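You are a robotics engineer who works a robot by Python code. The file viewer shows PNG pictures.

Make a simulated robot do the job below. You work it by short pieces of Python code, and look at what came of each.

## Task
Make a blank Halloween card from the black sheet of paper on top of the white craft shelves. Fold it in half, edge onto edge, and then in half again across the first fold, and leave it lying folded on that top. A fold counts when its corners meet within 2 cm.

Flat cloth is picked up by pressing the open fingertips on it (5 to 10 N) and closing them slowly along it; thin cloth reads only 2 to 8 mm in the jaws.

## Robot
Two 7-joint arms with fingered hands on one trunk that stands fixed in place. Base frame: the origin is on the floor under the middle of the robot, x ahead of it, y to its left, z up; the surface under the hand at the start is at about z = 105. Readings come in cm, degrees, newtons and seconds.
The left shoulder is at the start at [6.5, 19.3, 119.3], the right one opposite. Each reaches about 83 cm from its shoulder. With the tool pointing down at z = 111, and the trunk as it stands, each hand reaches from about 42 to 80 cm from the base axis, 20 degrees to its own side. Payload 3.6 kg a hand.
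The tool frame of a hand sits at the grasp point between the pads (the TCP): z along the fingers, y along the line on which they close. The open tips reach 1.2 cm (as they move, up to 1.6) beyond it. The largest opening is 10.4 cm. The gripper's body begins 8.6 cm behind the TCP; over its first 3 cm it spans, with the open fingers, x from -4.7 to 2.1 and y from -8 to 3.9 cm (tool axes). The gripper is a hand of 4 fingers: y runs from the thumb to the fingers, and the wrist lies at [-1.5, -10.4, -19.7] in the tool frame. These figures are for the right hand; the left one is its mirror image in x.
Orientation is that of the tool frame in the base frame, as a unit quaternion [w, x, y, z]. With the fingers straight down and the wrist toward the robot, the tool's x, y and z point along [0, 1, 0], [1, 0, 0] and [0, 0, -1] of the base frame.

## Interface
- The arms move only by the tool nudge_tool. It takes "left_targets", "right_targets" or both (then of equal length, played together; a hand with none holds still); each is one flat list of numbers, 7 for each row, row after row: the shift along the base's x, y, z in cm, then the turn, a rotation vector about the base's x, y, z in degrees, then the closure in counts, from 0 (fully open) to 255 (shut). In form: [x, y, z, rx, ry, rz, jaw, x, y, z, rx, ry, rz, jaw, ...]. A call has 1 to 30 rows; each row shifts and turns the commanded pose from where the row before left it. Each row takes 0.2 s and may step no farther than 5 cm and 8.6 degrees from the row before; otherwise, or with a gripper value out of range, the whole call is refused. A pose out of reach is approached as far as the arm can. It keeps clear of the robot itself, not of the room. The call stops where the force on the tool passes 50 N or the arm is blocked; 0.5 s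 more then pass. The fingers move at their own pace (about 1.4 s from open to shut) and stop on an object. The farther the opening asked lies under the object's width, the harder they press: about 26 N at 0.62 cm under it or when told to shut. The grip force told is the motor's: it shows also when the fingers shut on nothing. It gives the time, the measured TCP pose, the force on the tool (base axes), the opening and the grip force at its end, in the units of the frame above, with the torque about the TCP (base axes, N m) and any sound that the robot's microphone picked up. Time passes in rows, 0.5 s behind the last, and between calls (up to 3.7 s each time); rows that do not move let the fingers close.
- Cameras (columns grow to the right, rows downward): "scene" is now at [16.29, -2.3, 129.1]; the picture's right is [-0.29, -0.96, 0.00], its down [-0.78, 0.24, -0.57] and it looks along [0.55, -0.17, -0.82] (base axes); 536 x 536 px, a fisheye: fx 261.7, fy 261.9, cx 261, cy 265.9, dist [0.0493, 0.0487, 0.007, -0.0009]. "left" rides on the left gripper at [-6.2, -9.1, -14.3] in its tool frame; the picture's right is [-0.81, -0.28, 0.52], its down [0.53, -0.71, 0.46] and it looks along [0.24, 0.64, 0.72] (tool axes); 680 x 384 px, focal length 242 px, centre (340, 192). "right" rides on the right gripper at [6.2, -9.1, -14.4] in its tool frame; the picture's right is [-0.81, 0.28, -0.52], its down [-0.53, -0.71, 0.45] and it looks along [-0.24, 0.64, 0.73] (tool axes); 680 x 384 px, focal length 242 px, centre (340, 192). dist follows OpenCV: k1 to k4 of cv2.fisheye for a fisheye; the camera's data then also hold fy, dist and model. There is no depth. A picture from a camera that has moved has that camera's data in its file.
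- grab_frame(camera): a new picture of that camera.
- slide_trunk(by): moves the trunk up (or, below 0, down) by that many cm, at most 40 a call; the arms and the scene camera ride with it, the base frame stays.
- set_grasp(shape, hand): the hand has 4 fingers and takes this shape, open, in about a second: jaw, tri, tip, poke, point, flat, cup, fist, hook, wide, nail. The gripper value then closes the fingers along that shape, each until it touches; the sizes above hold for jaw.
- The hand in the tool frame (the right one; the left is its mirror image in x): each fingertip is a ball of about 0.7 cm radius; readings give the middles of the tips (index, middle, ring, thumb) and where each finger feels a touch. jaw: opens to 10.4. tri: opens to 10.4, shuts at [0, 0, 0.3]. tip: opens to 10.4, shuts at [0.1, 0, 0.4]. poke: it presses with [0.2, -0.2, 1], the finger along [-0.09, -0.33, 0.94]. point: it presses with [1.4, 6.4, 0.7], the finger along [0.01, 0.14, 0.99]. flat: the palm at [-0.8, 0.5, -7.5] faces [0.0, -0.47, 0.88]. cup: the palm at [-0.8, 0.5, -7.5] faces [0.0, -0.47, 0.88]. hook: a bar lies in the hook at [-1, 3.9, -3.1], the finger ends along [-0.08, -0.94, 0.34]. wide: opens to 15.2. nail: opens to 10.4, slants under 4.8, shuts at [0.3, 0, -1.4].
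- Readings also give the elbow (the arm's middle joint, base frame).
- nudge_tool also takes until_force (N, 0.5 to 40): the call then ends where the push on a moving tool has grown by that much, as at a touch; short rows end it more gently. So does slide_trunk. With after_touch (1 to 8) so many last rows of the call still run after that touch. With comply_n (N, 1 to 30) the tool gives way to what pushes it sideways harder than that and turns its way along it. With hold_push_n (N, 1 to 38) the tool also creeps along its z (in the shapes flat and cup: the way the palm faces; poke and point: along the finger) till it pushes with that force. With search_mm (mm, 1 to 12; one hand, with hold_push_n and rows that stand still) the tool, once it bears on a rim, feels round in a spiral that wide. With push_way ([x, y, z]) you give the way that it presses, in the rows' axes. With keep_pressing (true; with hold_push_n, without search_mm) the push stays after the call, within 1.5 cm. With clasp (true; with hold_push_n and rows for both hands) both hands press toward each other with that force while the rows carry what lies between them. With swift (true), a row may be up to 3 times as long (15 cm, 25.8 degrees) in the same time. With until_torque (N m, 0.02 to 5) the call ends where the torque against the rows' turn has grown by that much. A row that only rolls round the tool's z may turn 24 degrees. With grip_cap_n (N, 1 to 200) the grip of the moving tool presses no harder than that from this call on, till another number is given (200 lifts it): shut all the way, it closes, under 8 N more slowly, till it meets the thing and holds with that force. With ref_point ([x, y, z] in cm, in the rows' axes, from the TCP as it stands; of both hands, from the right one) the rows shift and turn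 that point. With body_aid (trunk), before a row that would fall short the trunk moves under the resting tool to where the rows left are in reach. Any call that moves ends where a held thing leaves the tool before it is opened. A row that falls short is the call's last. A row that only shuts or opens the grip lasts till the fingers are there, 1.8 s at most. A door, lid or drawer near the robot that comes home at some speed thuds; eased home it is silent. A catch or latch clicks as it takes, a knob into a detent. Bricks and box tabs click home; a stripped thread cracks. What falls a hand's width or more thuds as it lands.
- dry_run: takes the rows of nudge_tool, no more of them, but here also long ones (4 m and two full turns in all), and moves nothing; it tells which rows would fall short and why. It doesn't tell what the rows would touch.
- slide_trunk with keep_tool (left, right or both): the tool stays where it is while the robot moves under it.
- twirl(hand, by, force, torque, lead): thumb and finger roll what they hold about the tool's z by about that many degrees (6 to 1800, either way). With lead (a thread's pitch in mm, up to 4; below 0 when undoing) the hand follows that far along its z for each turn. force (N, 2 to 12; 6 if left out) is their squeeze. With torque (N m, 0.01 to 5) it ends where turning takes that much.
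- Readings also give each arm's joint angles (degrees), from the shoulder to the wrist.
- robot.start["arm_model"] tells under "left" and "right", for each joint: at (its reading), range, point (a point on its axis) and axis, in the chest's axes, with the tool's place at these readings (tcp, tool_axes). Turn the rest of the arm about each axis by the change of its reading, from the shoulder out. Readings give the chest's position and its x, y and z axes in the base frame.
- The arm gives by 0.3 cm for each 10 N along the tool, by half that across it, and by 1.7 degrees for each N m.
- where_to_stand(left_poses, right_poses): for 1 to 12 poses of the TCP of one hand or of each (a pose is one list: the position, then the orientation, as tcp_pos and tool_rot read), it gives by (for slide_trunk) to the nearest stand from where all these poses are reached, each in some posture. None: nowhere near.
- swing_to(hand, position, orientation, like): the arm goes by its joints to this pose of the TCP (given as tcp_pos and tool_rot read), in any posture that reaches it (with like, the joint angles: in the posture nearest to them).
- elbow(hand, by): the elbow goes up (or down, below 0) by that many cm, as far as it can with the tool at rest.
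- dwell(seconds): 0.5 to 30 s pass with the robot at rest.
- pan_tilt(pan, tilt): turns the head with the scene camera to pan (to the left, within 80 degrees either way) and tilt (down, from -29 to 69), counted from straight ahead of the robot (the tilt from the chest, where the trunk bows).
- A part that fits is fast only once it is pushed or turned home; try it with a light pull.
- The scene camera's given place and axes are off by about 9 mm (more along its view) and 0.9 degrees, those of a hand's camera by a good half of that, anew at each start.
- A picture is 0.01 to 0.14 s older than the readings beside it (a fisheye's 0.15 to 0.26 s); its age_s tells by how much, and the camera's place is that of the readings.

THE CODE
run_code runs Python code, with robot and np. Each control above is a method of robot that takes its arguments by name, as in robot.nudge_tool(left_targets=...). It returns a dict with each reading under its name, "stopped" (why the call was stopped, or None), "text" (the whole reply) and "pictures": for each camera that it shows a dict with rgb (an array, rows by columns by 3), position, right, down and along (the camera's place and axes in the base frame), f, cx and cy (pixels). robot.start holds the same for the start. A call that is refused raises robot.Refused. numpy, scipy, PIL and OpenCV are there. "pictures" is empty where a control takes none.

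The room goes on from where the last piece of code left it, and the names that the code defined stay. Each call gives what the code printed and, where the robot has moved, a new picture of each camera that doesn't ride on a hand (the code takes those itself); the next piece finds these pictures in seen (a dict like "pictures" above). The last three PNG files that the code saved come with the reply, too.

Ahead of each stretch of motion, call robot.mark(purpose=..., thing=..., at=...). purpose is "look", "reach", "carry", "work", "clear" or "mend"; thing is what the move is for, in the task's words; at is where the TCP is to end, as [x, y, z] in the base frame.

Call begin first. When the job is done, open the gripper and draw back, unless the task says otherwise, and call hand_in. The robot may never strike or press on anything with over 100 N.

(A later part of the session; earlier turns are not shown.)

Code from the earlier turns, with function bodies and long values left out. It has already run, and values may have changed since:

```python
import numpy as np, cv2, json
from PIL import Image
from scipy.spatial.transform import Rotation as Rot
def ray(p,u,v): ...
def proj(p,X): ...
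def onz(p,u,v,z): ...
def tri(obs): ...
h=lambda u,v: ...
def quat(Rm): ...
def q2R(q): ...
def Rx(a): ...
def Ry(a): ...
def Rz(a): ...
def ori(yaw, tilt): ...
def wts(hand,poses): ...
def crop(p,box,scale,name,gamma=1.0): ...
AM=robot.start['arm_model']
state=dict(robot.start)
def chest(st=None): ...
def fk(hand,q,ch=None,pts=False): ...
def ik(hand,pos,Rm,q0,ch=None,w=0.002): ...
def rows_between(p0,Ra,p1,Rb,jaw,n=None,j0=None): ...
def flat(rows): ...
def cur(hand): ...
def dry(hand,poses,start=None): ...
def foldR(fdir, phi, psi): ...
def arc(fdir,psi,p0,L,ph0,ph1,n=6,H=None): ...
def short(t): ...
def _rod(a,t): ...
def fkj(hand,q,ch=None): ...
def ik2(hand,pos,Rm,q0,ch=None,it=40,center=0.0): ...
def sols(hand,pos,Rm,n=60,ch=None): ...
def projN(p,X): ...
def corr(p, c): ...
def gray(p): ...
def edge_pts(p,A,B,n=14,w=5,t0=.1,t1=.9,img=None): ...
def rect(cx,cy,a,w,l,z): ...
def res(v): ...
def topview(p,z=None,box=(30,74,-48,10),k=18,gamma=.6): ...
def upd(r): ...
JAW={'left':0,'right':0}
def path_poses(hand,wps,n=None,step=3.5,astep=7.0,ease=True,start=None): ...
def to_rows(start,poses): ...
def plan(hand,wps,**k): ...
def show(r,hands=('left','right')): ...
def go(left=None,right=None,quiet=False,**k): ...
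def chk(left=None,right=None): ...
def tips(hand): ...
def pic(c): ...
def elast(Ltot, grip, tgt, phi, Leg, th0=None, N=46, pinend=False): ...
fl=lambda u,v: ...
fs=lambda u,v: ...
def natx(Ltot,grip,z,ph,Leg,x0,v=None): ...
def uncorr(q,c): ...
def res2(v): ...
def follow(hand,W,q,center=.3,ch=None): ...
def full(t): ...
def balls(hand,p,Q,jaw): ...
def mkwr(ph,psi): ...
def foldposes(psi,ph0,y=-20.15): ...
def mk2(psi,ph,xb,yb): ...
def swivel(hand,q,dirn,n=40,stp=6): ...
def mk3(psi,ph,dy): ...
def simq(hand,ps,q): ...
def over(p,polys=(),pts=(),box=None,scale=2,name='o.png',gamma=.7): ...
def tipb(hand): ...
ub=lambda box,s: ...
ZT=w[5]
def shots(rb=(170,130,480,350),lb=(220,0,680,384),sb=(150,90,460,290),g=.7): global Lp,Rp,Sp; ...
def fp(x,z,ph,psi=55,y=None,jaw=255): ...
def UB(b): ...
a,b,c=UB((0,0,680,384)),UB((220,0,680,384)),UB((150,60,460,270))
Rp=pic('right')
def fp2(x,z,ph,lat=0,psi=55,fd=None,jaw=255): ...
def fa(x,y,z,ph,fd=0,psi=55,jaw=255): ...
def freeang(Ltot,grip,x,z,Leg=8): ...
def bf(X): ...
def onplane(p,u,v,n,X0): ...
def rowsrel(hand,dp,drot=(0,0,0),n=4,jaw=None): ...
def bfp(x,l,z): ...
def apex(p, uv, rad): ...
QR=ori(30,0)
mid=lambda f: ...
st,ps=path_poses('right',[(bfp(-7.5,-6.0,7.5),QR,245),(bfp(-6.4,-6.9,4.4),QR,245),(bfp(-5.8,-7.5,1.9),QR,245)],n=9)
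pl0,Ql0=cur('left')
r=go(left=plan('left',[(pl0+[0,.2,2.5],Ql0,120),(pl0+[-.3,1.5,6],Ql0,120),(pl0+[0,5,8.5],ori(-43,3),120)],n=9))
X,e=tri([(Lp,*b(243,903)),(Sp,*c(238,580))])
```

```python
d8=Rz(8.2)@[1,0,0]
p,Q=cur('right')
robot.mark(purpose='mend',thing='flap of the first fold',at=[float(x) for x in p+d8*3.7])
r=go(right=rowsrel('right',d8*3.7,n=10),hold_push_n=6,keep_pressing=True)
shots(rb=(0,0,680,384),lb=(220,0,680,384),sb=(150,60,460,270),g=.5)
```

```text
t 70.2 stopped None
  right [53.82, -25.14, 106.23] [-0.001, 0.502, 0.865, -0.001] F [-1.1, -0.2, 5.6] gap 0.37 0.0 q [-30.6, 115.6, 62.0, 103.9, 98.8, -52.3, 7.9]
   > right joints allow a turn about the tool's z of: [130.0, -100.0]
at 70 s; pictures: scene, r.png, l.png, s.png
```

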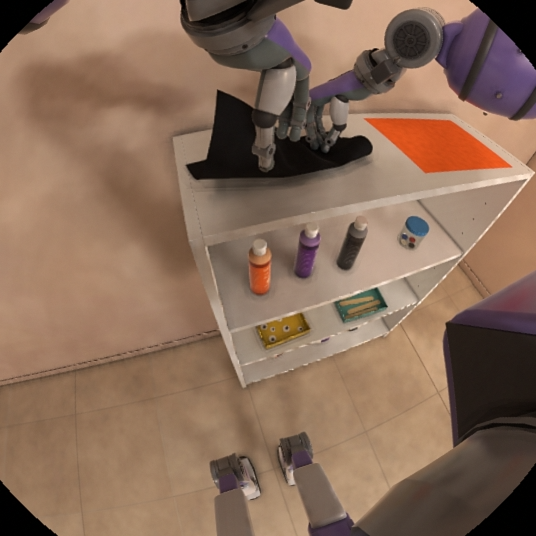

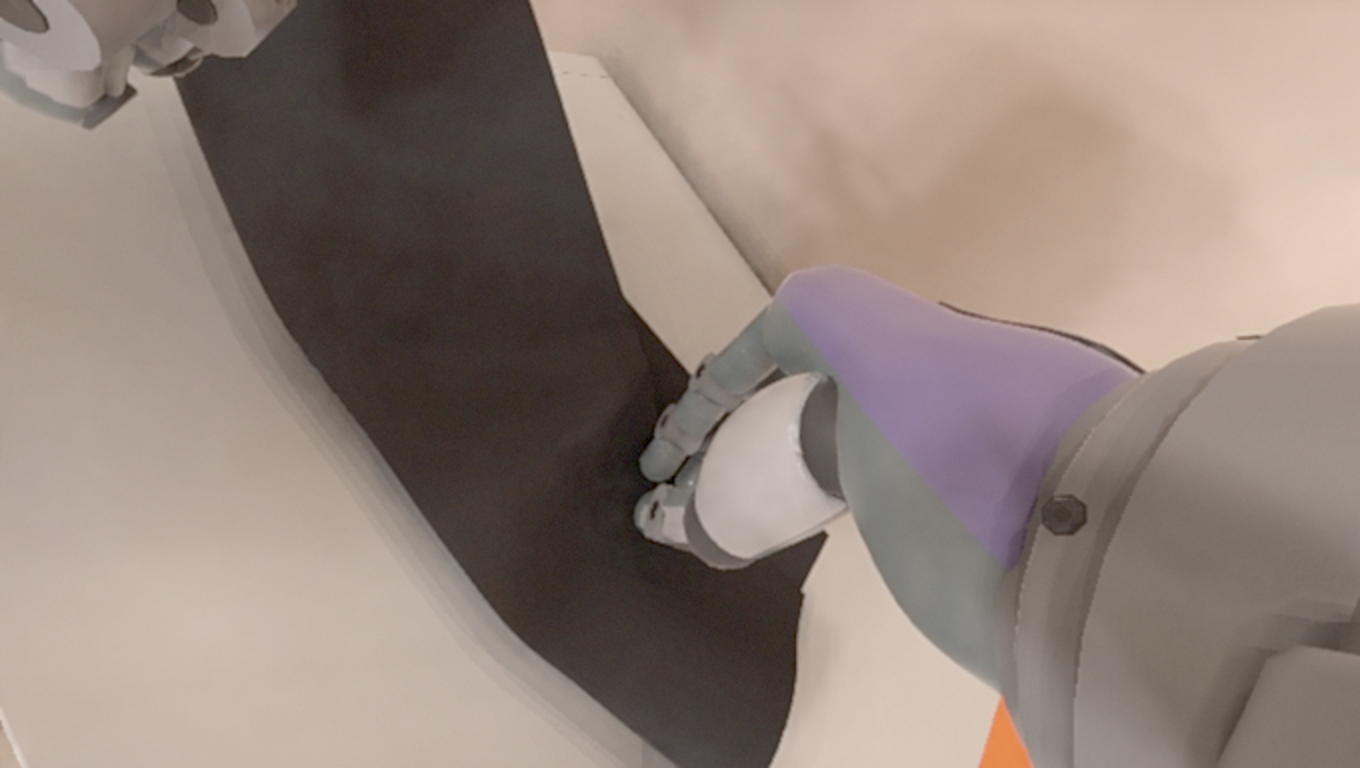

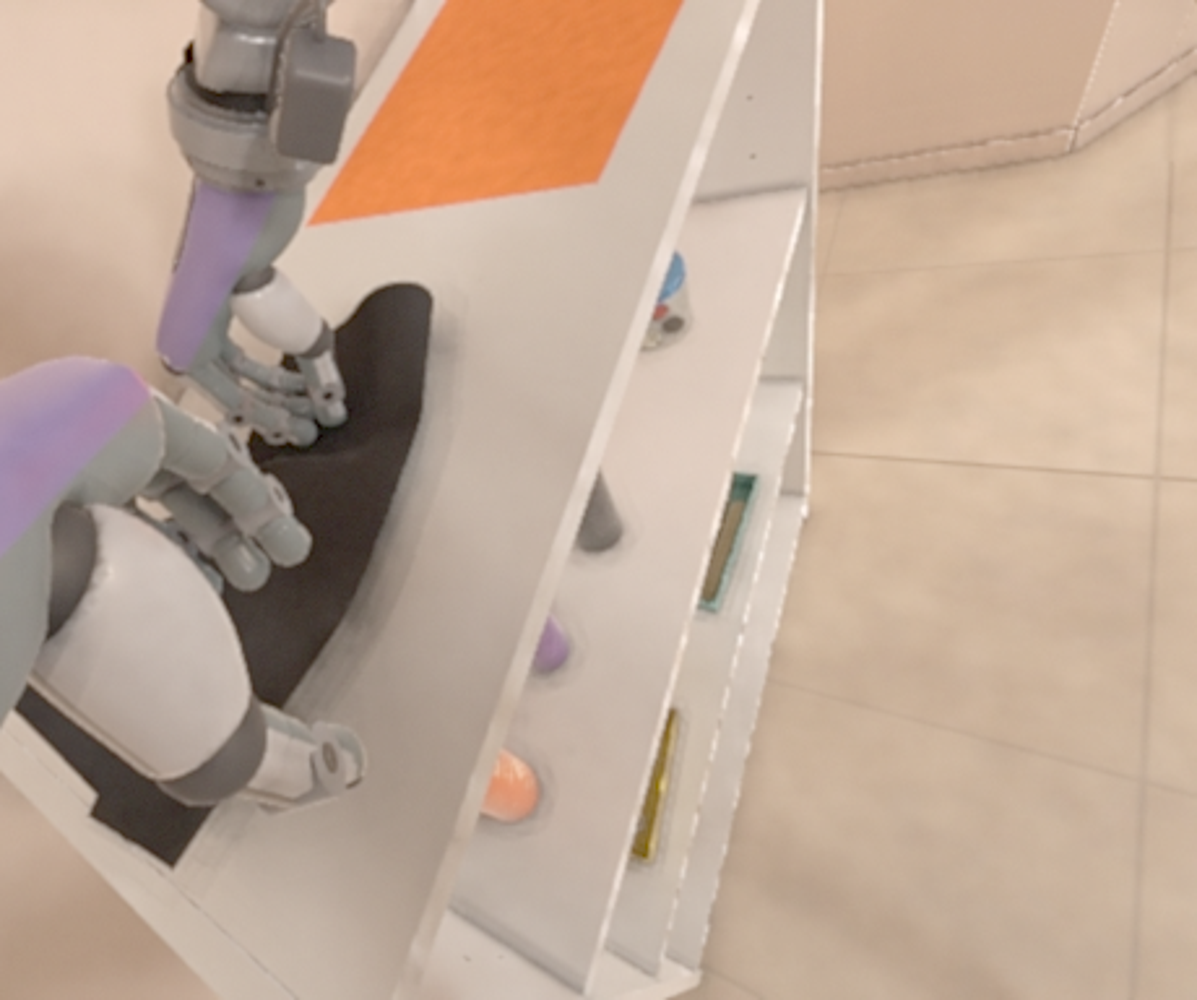

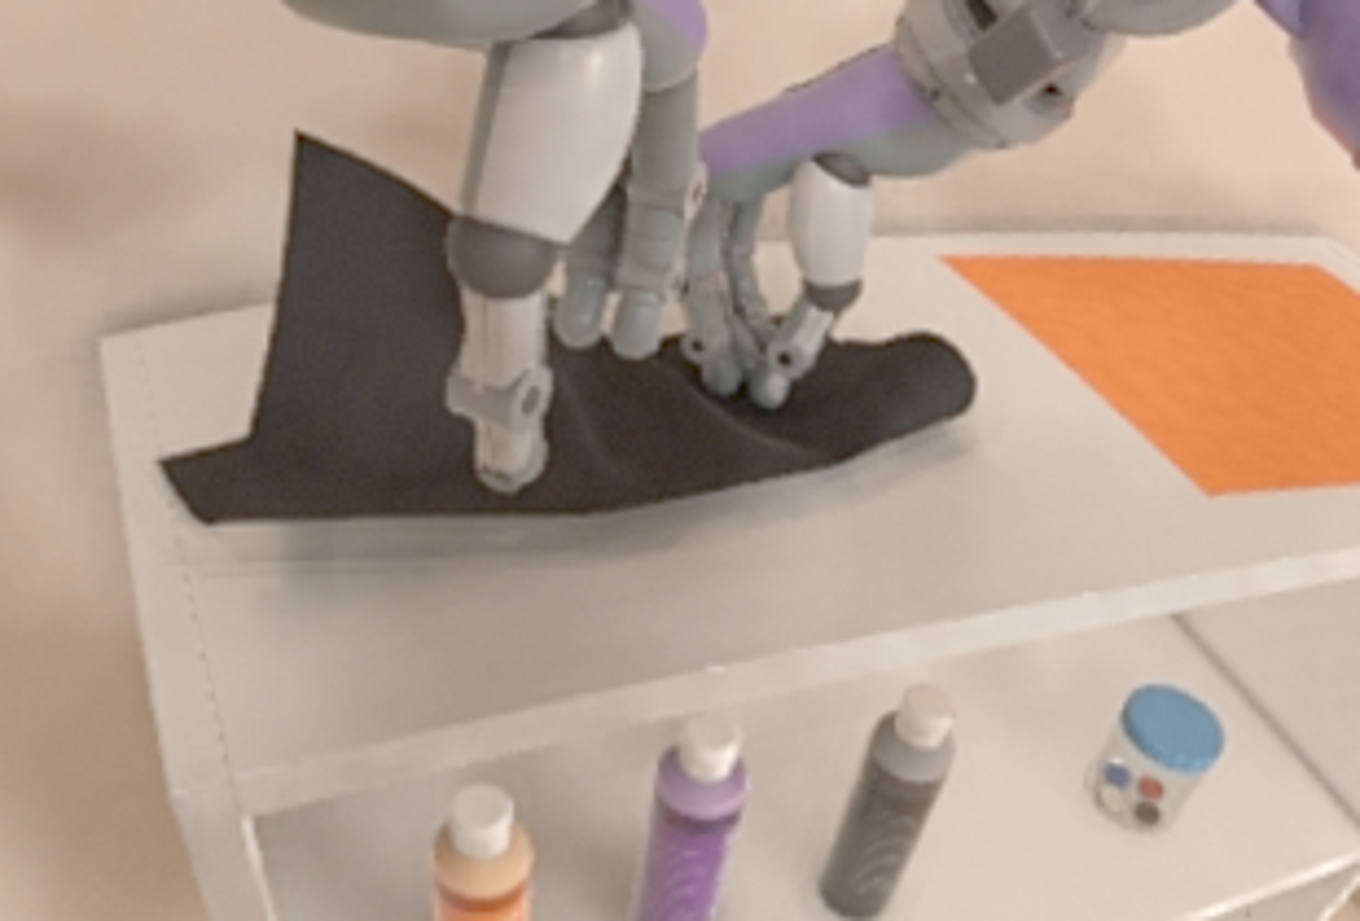

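```python
shots(rb=(0,0,680,384), lb=(220,0,680,384), sb=(150,60,460,270))
import time
```

```text
at 70 s; pictures: r.png, l.png, s.png
```

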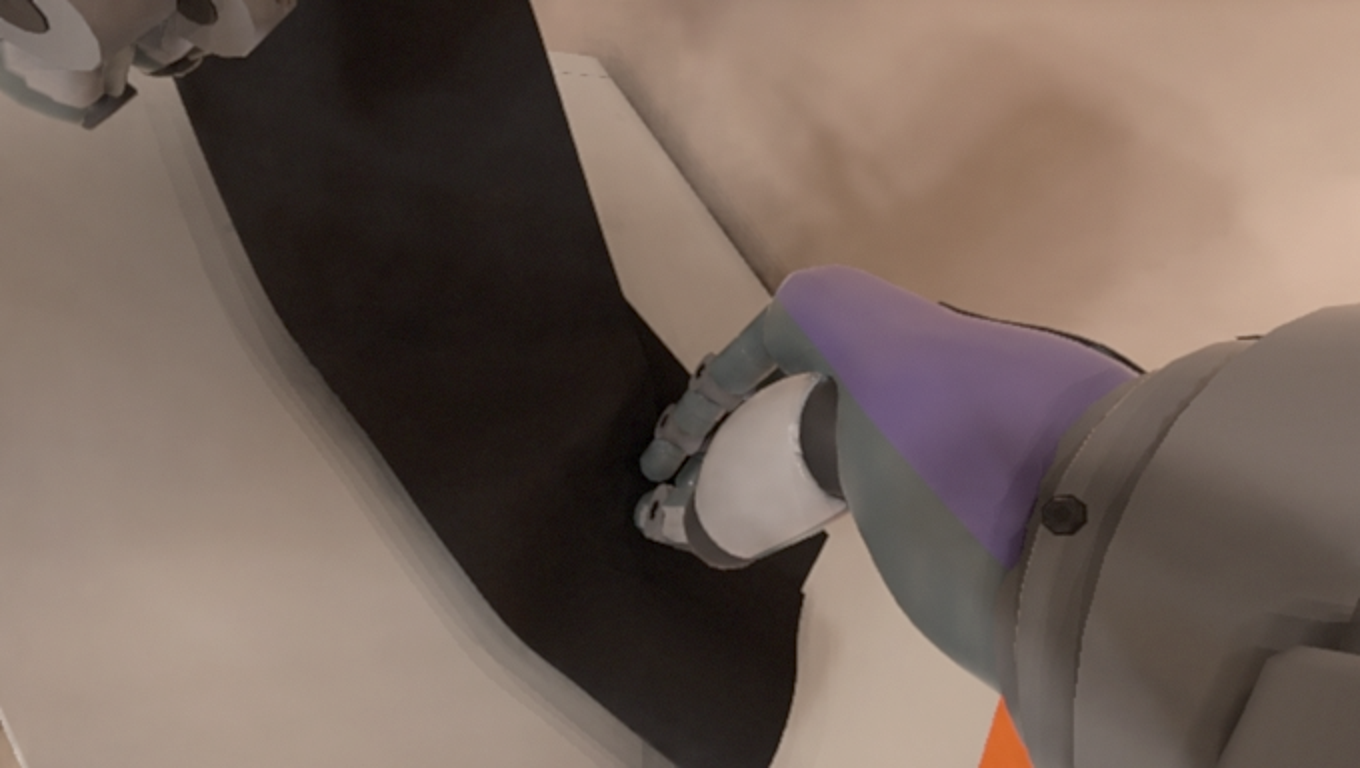

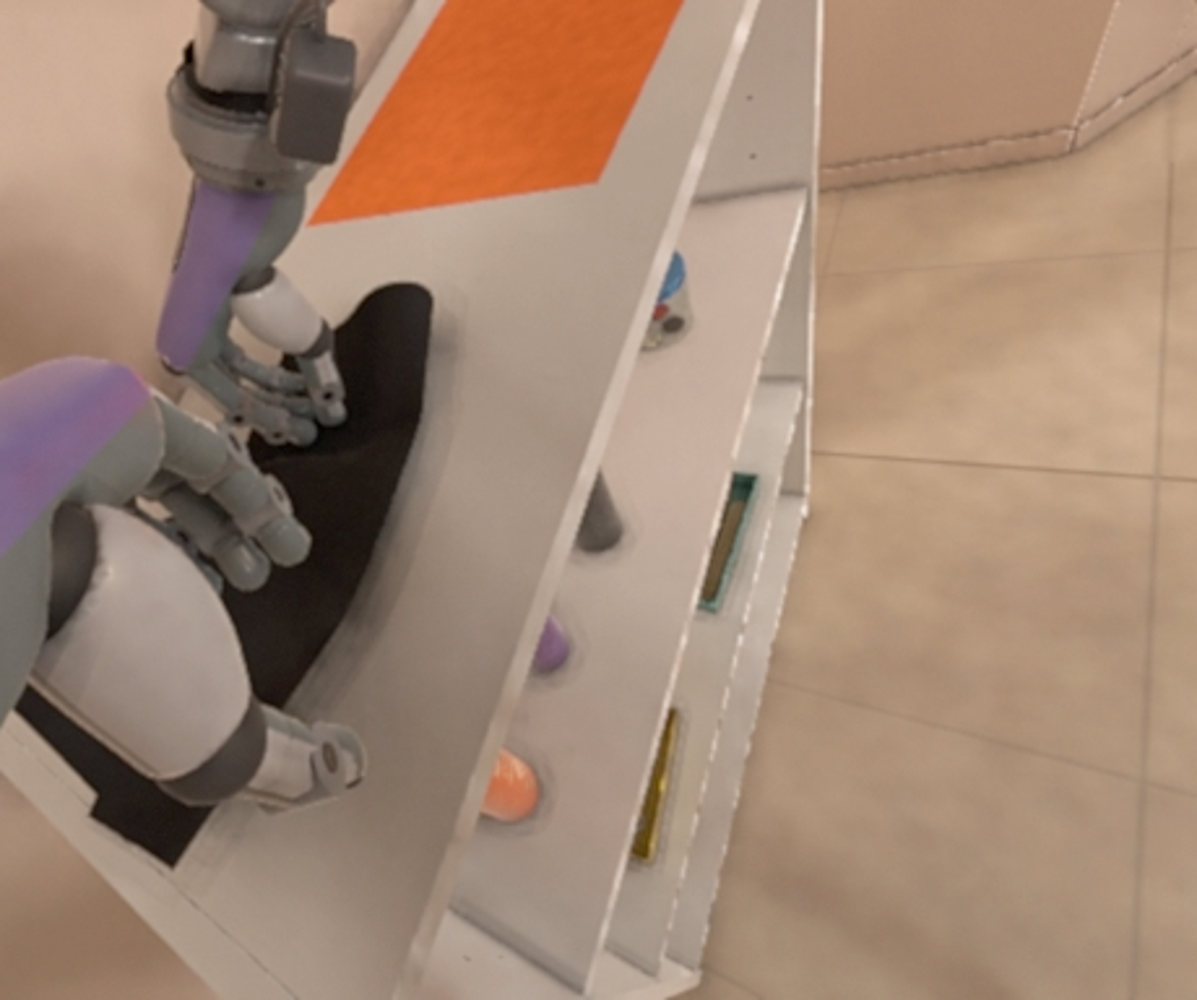

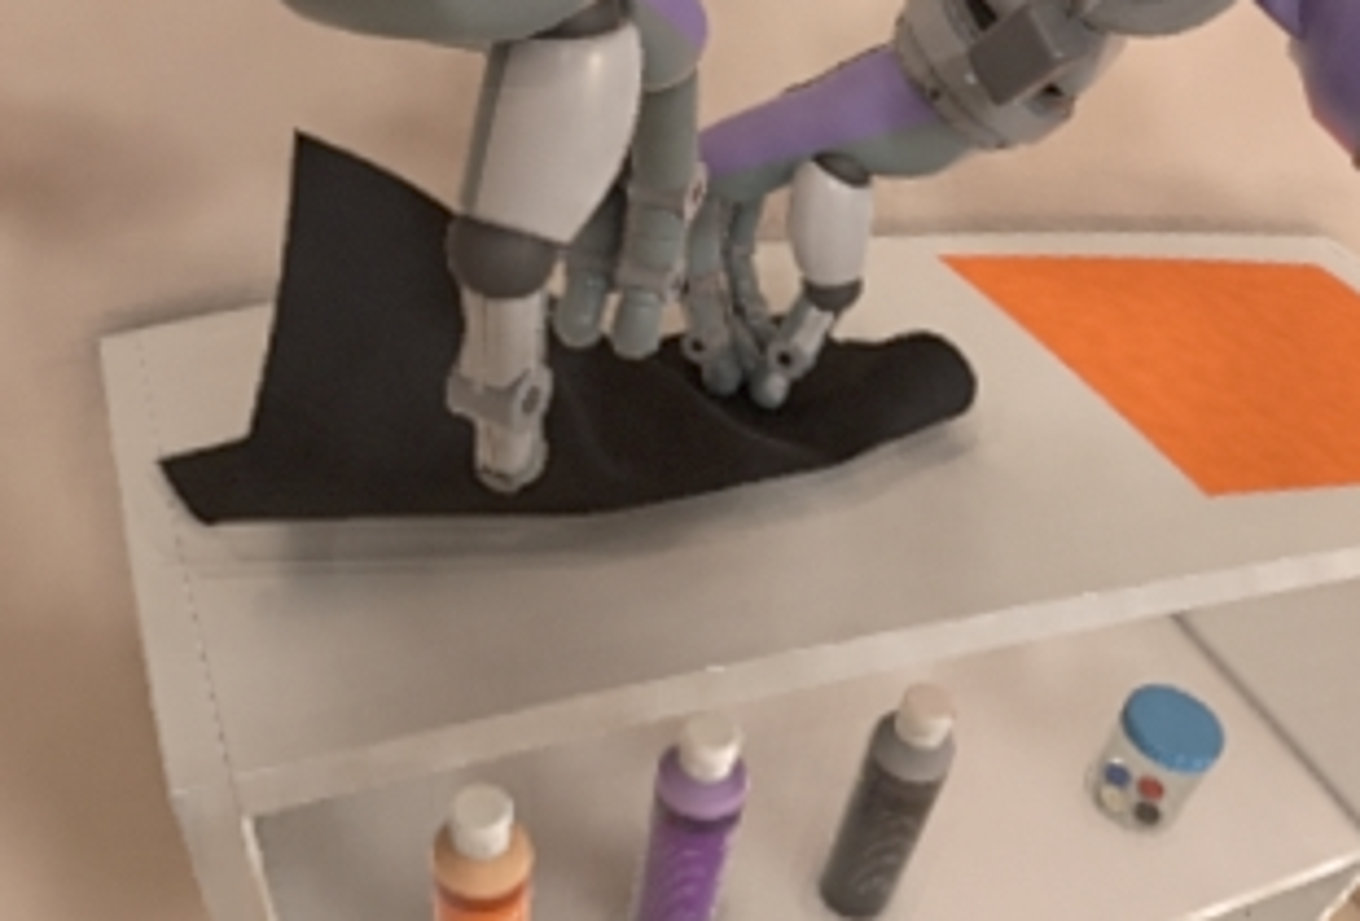

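```python
print(state['text'])
print(JAW)
Image.fromarray(Sp['rgb']).resize((1072,1072),Image.BICUBIC).save('sfull.png')
def enh(p,box,k,name,lo=10,hi=70):
    a=p['rgb'][box[1]:box[3],box[0]:box[2]].astype(np.float32).mean(2)
    a=cv2.GaussianBlur(a,(0,0),0.8)
    a=np.clip((a-lo)/(hi-lo),0,1)*255
    Image.fromarray(cv2.resize(a.astype(np.uint8),None,fx=k,fy=k,interpolation=cv2.INTER_CUBIC)).save(name)
enh(Sp,(170,70,400,200),5.5,'se.png',5,60)
enh(Rp,(0,0,680,384),2,'re.png',3,30)
```

```text
time: 70.2
left_tcp_pos: [41.62, -12.46, 114.36]
left_tool_rot: [0.018, 0.917, 0.397, 0.011]
left_contact_force: [0.2, 0.1, -0.6]
left_ft_torque: [0.01, -0.01, -0.01]
left_finger_gap: 5.44
left_grip_force: 0.0
left_shape: jaw
left_fingertips: [[-0.6, 3.37, 0.44], [1.11, 3.5, 0.34], [2.79, 3.61, 0.03], [0.05, -3.56, 0.24]]
left_joint angles: [150.0, 16.1, -95.1, 110.5, -91.6, 59.6, -121.1]
left_elbow: [32.3, 25.28, 135.17]
right_tcp_pos: [53.82, -25.14, 106.23]
right_tool_rot: [-0.001, 0.502, 0.865, -0.001]
right_contact_force: [-1.1, -0.2, 5.6]
right_still pressing with: 6
right_ft_torque: [0.01, 0.07, -0.03]
right_finger_gap: 0.37
right_grip_force: 0.0
right_shape: jaw
right_fingertips: [[0.52, 0.88, 0.46], [-1.08, 0.85, 0.38], [-2.8, 0.96, 0.1], [-0.02, -0.96, 0.33]]
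right_joint angles: [-30.6, 115.6, 62.0, 103.9, 98.8, -52.3, 7.9]
right_elbow: [20.8, -46.28, 125.87]
right joints allow a turn about the tool's z of: [130.0, -100.0]
trunk travel left (down, up): [-41.8, 11.8]
chest position: [4.9, -0.08, 119.47]
chest axes: [[0.8937, -0.0001, -0.4487], [0.0, 1.0, -0.0001], [0.4487, 0.0001, 0.8937]]
head pan, tilt: [-16.8, 54.9]
{'left': 120, 'right': 245}
at 70 s; pictures: sfull.png, se.png, re.png
```

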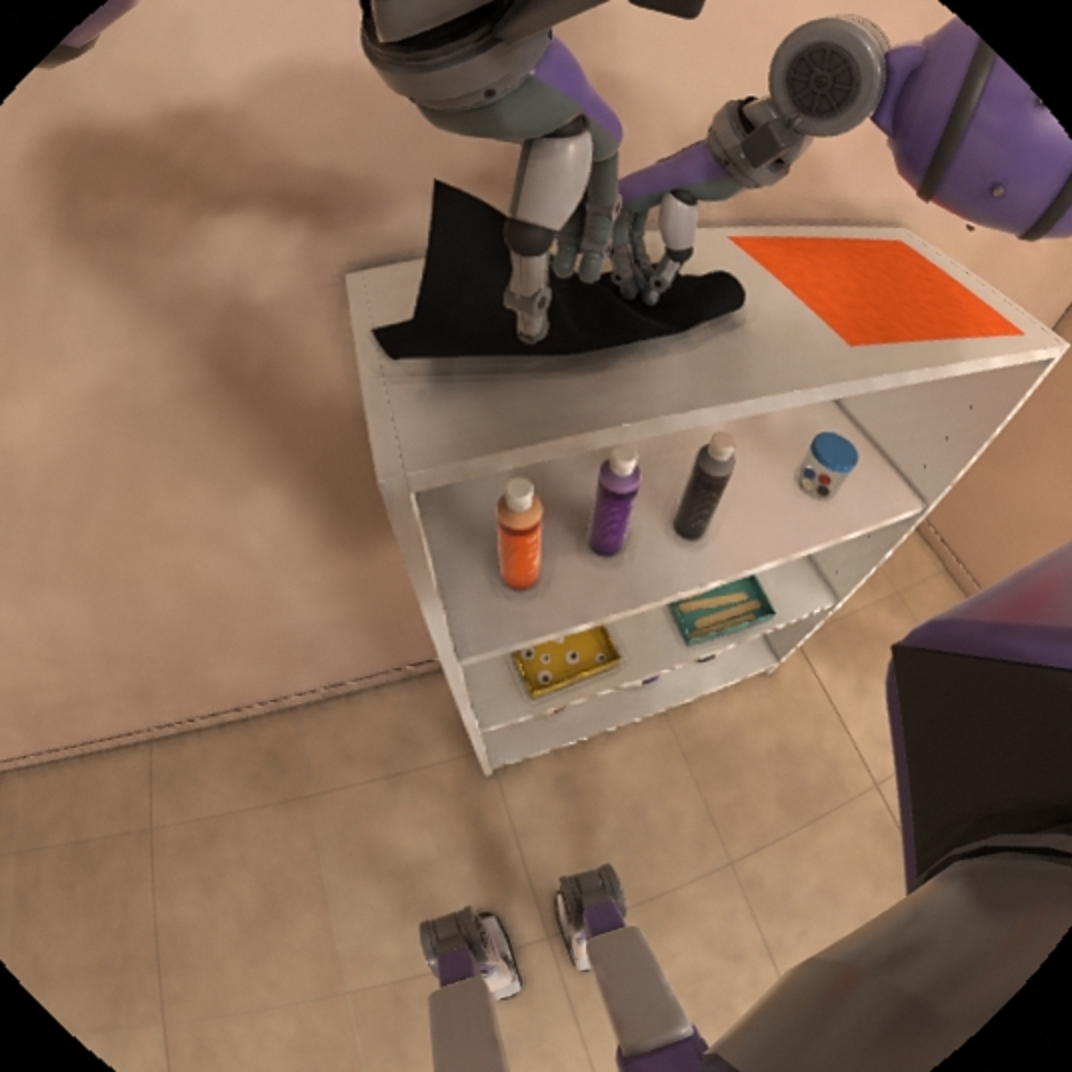

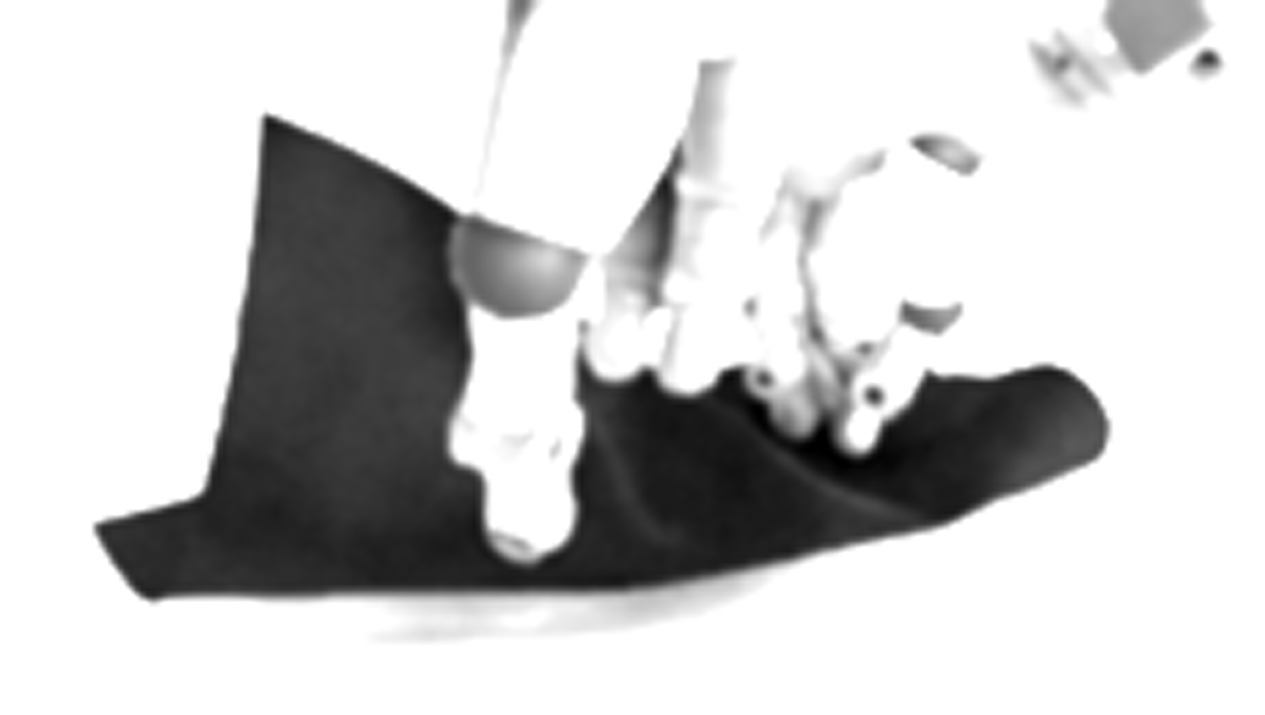

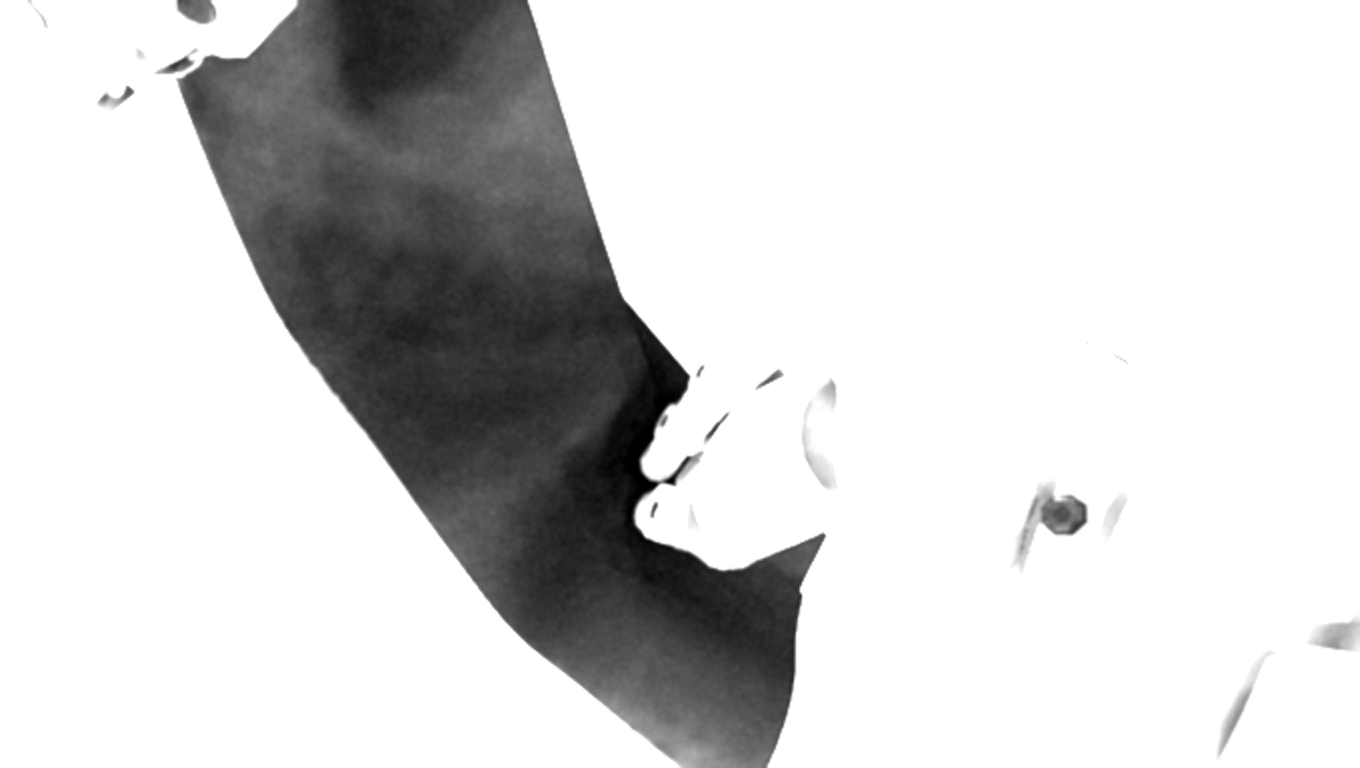

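```python
np.set_printoptions(precision=2,suppress=True)
T=tips('right'); print('tips bf',[bf(t) for t in T])
for nm,uv in dict(e1=(622,297),e2=(655,335),e3=(689,374),FR=(826,534),cr=(802,592)).items():
    print(nm,bf(onz(Rp,*a(*uv),ZT+.1)))
print('FL',bf(onz(Sp,*c(162,462),ZT+.1)))
print('table far-left',onz(Rp,*a(598,57),ZT),'far edge',onz(Rp,*a(770,292),ZT),'front',onz(Rp,*a(15,740),ZT))
over(Rp,pts=list(T)+[bfp(3.9,l,.1) for l in (-2,-4,-6,-8,-10,-12,-14)],box=(260,120,460,320),scale=5,name='o.png',gamma=.5)
print(AM['right']['range'])
```

```text
tips bf [array([-1.39, -6.76,  1.  ]), array([-0.89, -8.28,  1.08]), array([-0.21, -9.87,  1.35]), array([-2.95, -7.88,  1.13])]
e1 [ 4.09 -0.36  0.1 ]
e2 [ 4.02 -2.76  0.1 ]
e3 [ 3.95 -5.22  0.1 ]
FR [  3.57 -15.21   0.1 ]
cr [  0.18 -15.31   0.1 ]
FL [ 4.72 14.96  0.1 ]
table far-left [ 69.38   0.05 104.77] far edge [ 69.37 -19.61 104.77] front [ 38.92 -21.82 104.77]
[[-66.0, 170.0], [-23.0, 147.0], [-147.0, 147.0], [2.0, 144.0], [-164.0, 164.0], [-115.0, 115.0], [-172.0, 172.0]]
at 70 s; pictures: o.png
```

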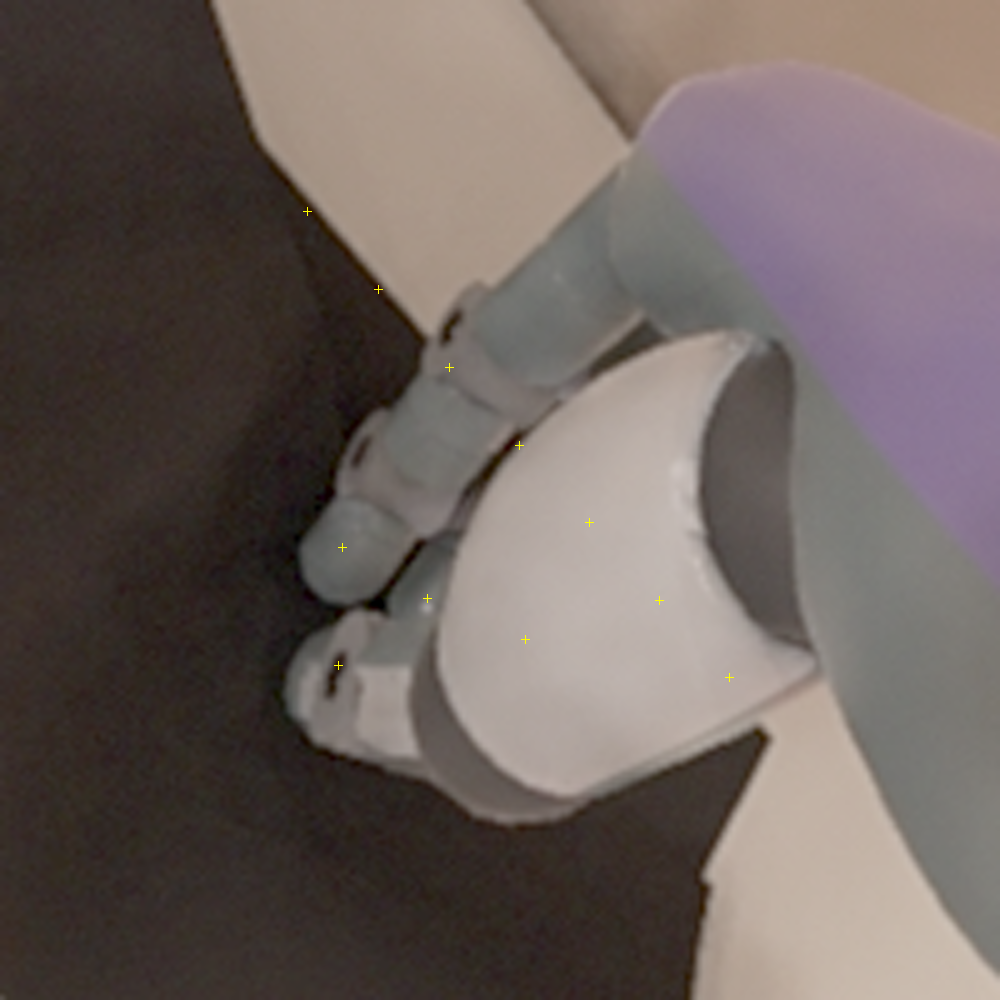

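```python
gj=lambda j:5.95-5.17*j/255
def thpose(Tc,yaw,tilt,jaw):
    Q=ori(yaw,tilt); return (np.array(Tc)-Q@np.array([0,-gj(jaw),.3]),Q,jaw)
TH=tips('right')[3].copy()
pl,Ql=cur('left')
L=plan('left',[(pl+[-2,6,2],Ql,120)])
print(full(chk(left=L)))
ps=[thpose(TH,*x) for x in [(30,5,245),(29,10,245),(25,13,228),(20,14,207),(15,14,186),(11,14,165),(8.4,14,143),(8.4,14,143)]]
R_=to_rows(cur('right'),ps)
print(np.array(R_)); print(full(chk(right=R_)))
robot.mark(purpose='clear',thing='black sheet of paper',at=list(map(float,pl+[-2,6,2])))
r=go(left=L)
robot.mark(purpose='mend',thing='black sheet of paper',at=list(map(float,ps[-1][0])))
r=go(right=R_,hold_push_n=3,push_way=[0,0,-1],keep_pressing=True)
print([bf(t) for t in tips('right')], r['right_ft_torque'])
shots(rb=(0,0,680,384), lb=(220,0,680,384), sb=(150,60,460,270))
```

```text
every row is in reach
[[  0.    -0.02   0.06   2.53  -4.49   0.26 245.  ]
 [ -0.02  -0.03   0.08   2.46  -4.35  -1.   245.  ]
 [  0.31   0.07   0.12   1.36  -2.67  -4.   228.  ]
 [  0.42   0.04   0.12   0.38  -0.92  -5.   207.  ]
 [  0.44  -0.03   0.1    0.    -0.    -5.   186.  ]
 [  0.44  -0.06   0.1   -0.    -0.    -4.   165.  ]
 [  0.45  -0.05   0.11  -0.     0.    -2.6  143.  ]
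 [  0.     0.     0.     0.     0.     0.   143.  ]]
every row is in reach
t 71.4 stopped None
  left [39.66, -6.15, 116.36] [0.018, 0.918, 0.397, 0.008] F [-0.3, -0.2, -0.2] gap 5.44 0.0 q [152.0, 28.1, -92.0, 119.7, -87.2, 62.5, -124.4]
   > left joints allow a turn about the tool's z of: [30.0, -10.0]
t 73.5 stopped None
  right [56.01, -25.32, 107.1] [0.077, 0.647, 0.753, 0.092] F [-0.5, -0.7, 8.1] gap 5.32 0.1 q [-29.8, 111.9, 60.1, 116.3, 63.7, -48.0, 52.1]
   > right joints allow a turn about the tool's z of: [140.0, -160.0]
[array([ 3.08, -7.61,  2.72]), array([ 3.04, -9.43,  2.63]), array([  2.9 , -10.98,   2.95]), array([-3.68, -8.02,  1.24])] [-0.04, 0.3, 0.04]
at 74 s; pictures: scene, r.png, l.png, s.png
```

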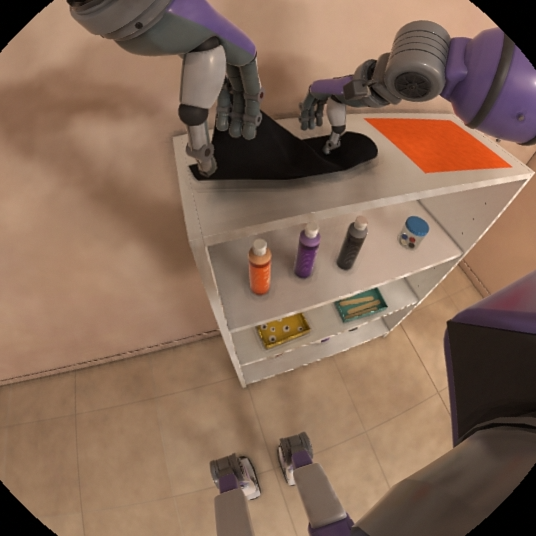

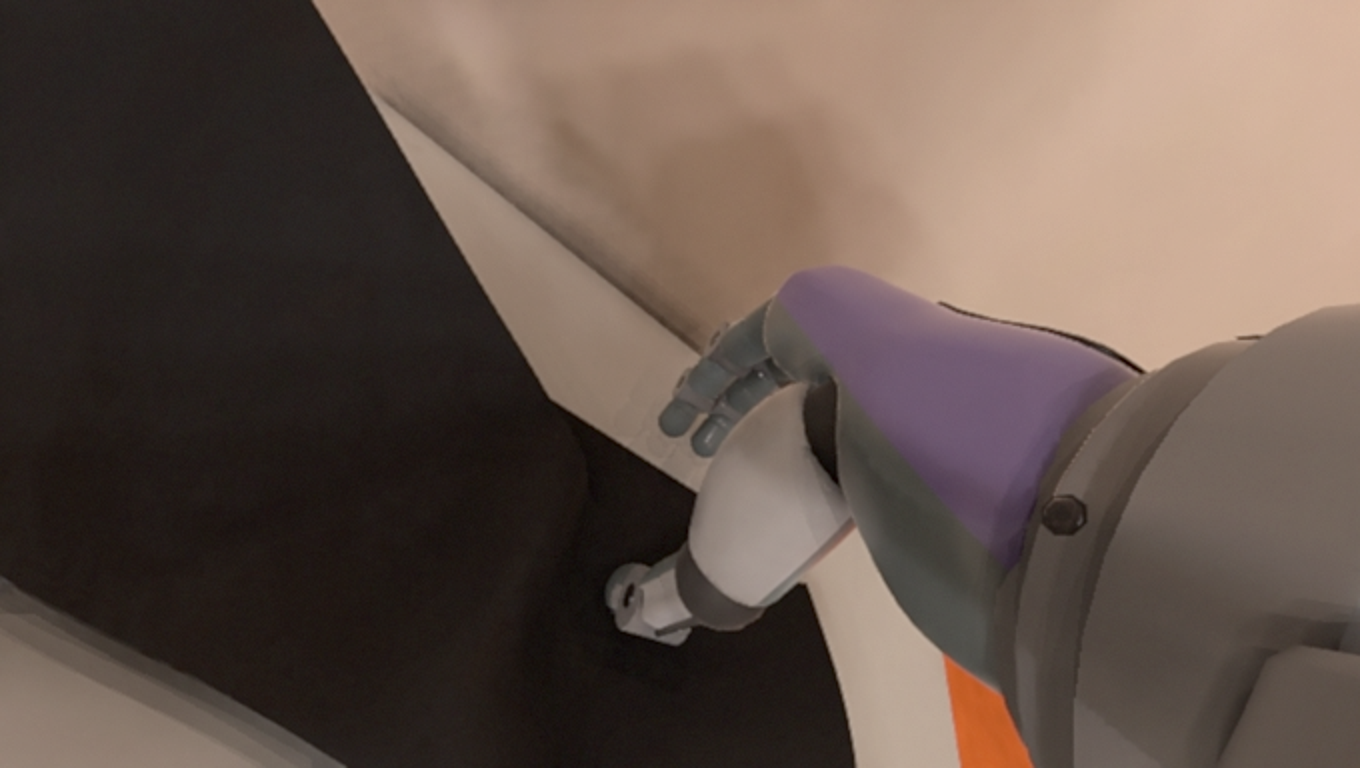

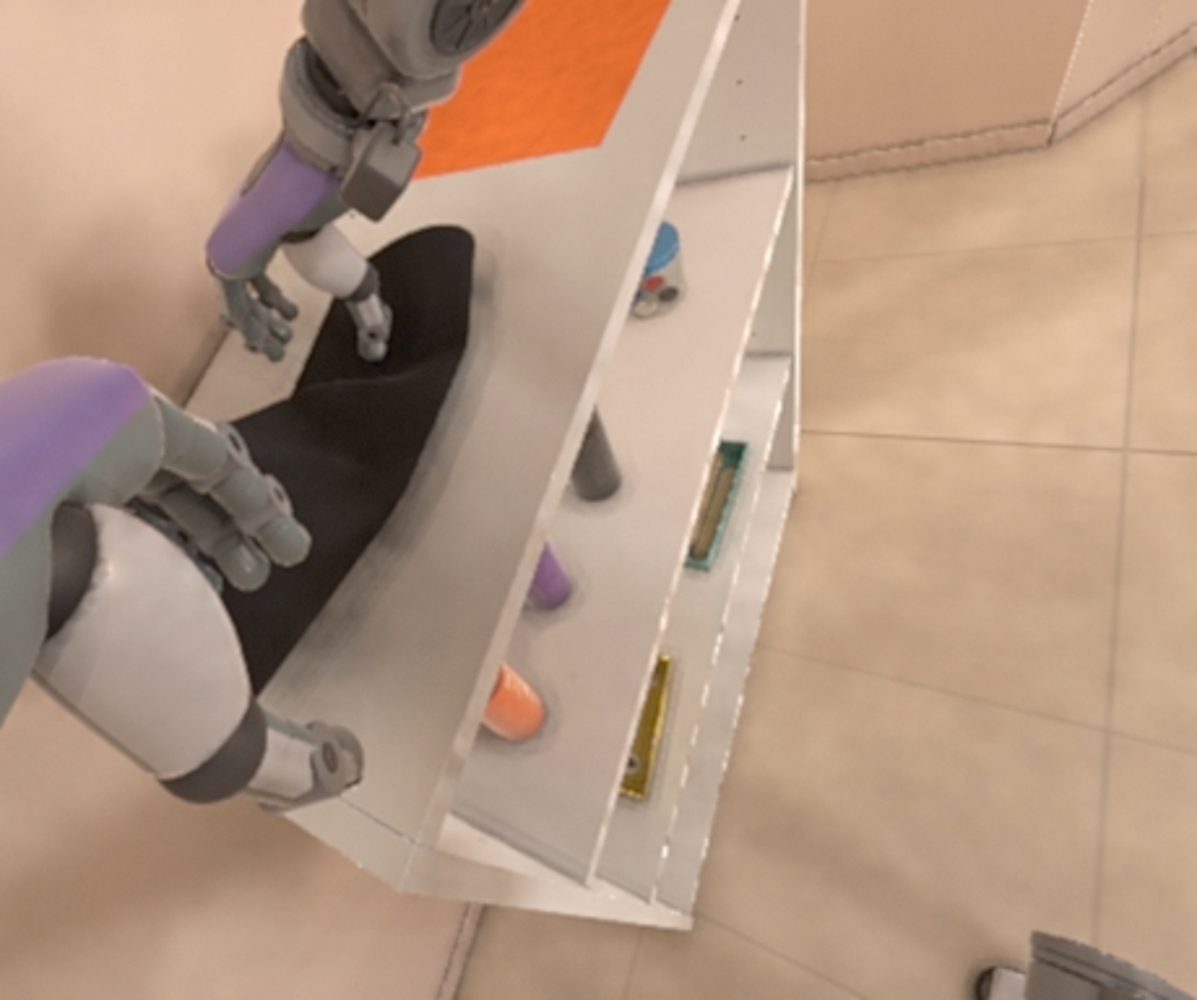

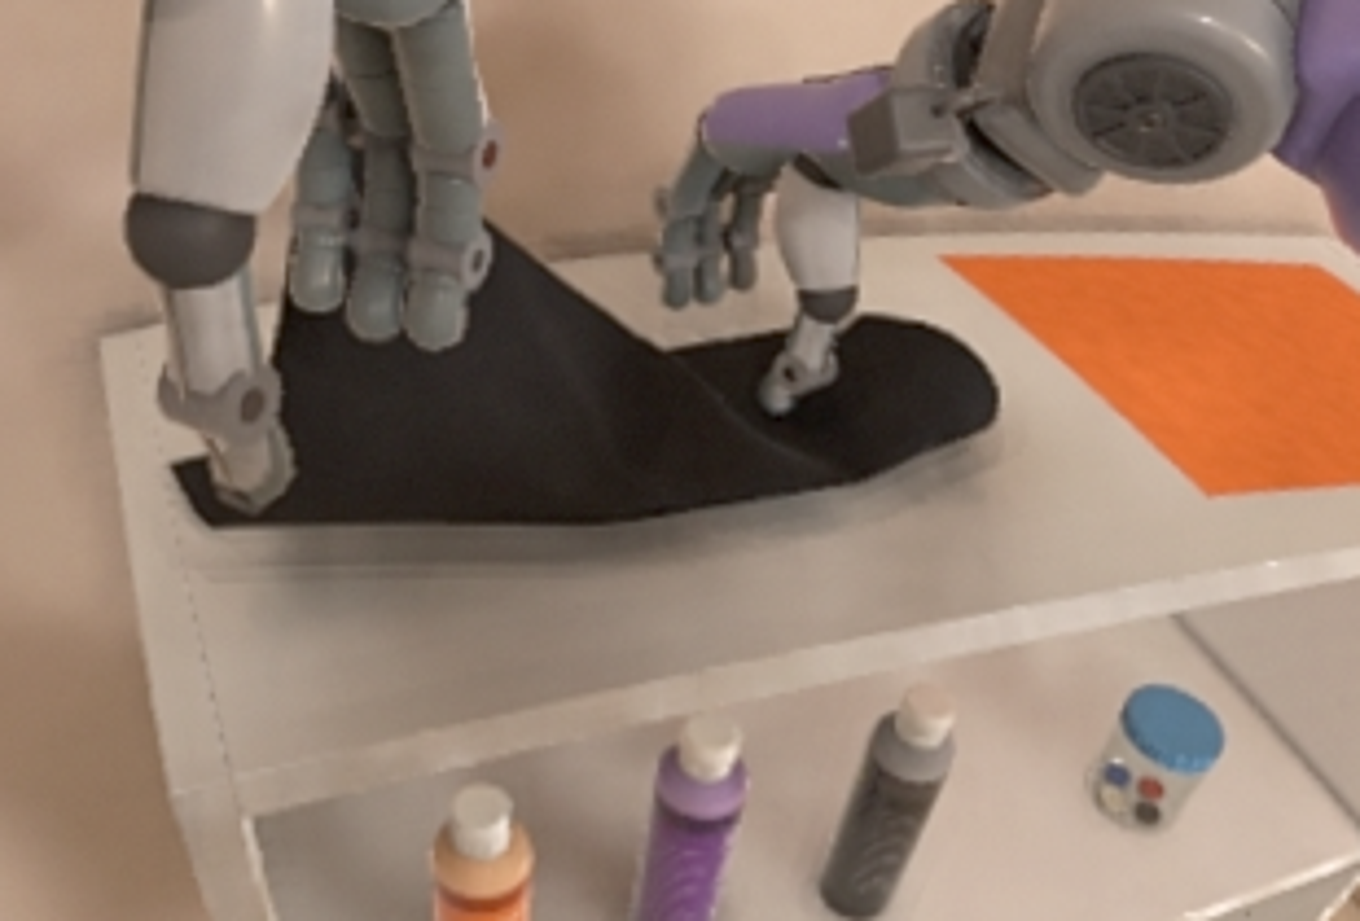

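```python
print(state['right_fingertips'])
for nm,uv in dict(e1=(552,399),e2=(620,444),e3=(696,491),cr=(806,584),r2=(835,660),r3=(856,765),f1=(0,578),f2=(345,765)).items():
    print(nm,bf(onz(Rp,*a(*uv),ZT+.1)))
print('FL',bf(onz(Sp,*c(171,465),ZT+.1)), 'edge',bf(onz(Sp,*c(672,352),ZT+.1)),bf(onz(Sp,*c(785,334),ZT+.1)))
print('left cam edge',bf(onz(Lp,*b(291,396),ZT+.1)),bf(onz(Lp,*b(333,298),ZT+.1)))
print('table far edge',onz(Rp,*a(385,98),ZT),onz(Rp,*a(695,350),ZT))
p,Q=cur('right'); print(Rot.from_matrix(Q@ori(8.4,14).T).as_rotvec(degrees=True))
enh(Rp,(200,150,480,384),4.5,'re.png',3,30)
enh(Lp,(290,70,430,230),6,'le.png',5,50)
```

```text
[[0.6, 3.0, 0.33], [-1.22, 2.99, 0.42], [-2.77, 2.98, 0.08], [-0.02, -3.91, 0.16]]
e1 [ 3.11 -3.02  0.1 ]
e2 [ 2.8  -6.44  0.1 ]
e3 [  2.6  -10.53   0.1 ]
cr [  0.9  -16.97   0.1 ]
r2 [ -1.96 -18.26   0.1 ]
r3 [ -5.45 -18.67   0.1 ]
f1 [-8.38  4.42  0.1 ]
f2 [-9.45 -2.79  0.1 ]
FL [ 4.3  14.73  0.1 ] edge [ 2.42 -7.14  0.1 ] [  1.87 -13.07   0.1 ]
left cam edge [ 2.89 -5.74  0.1 ] [  2.28 -14.62   0.1 ]
table far edge [ 69.39  -1.39 104.77] [ 69.14 -24.1  104.77]
[0.14 0.24 0.28]
at 74 s; pictures: re.png, le.png
```

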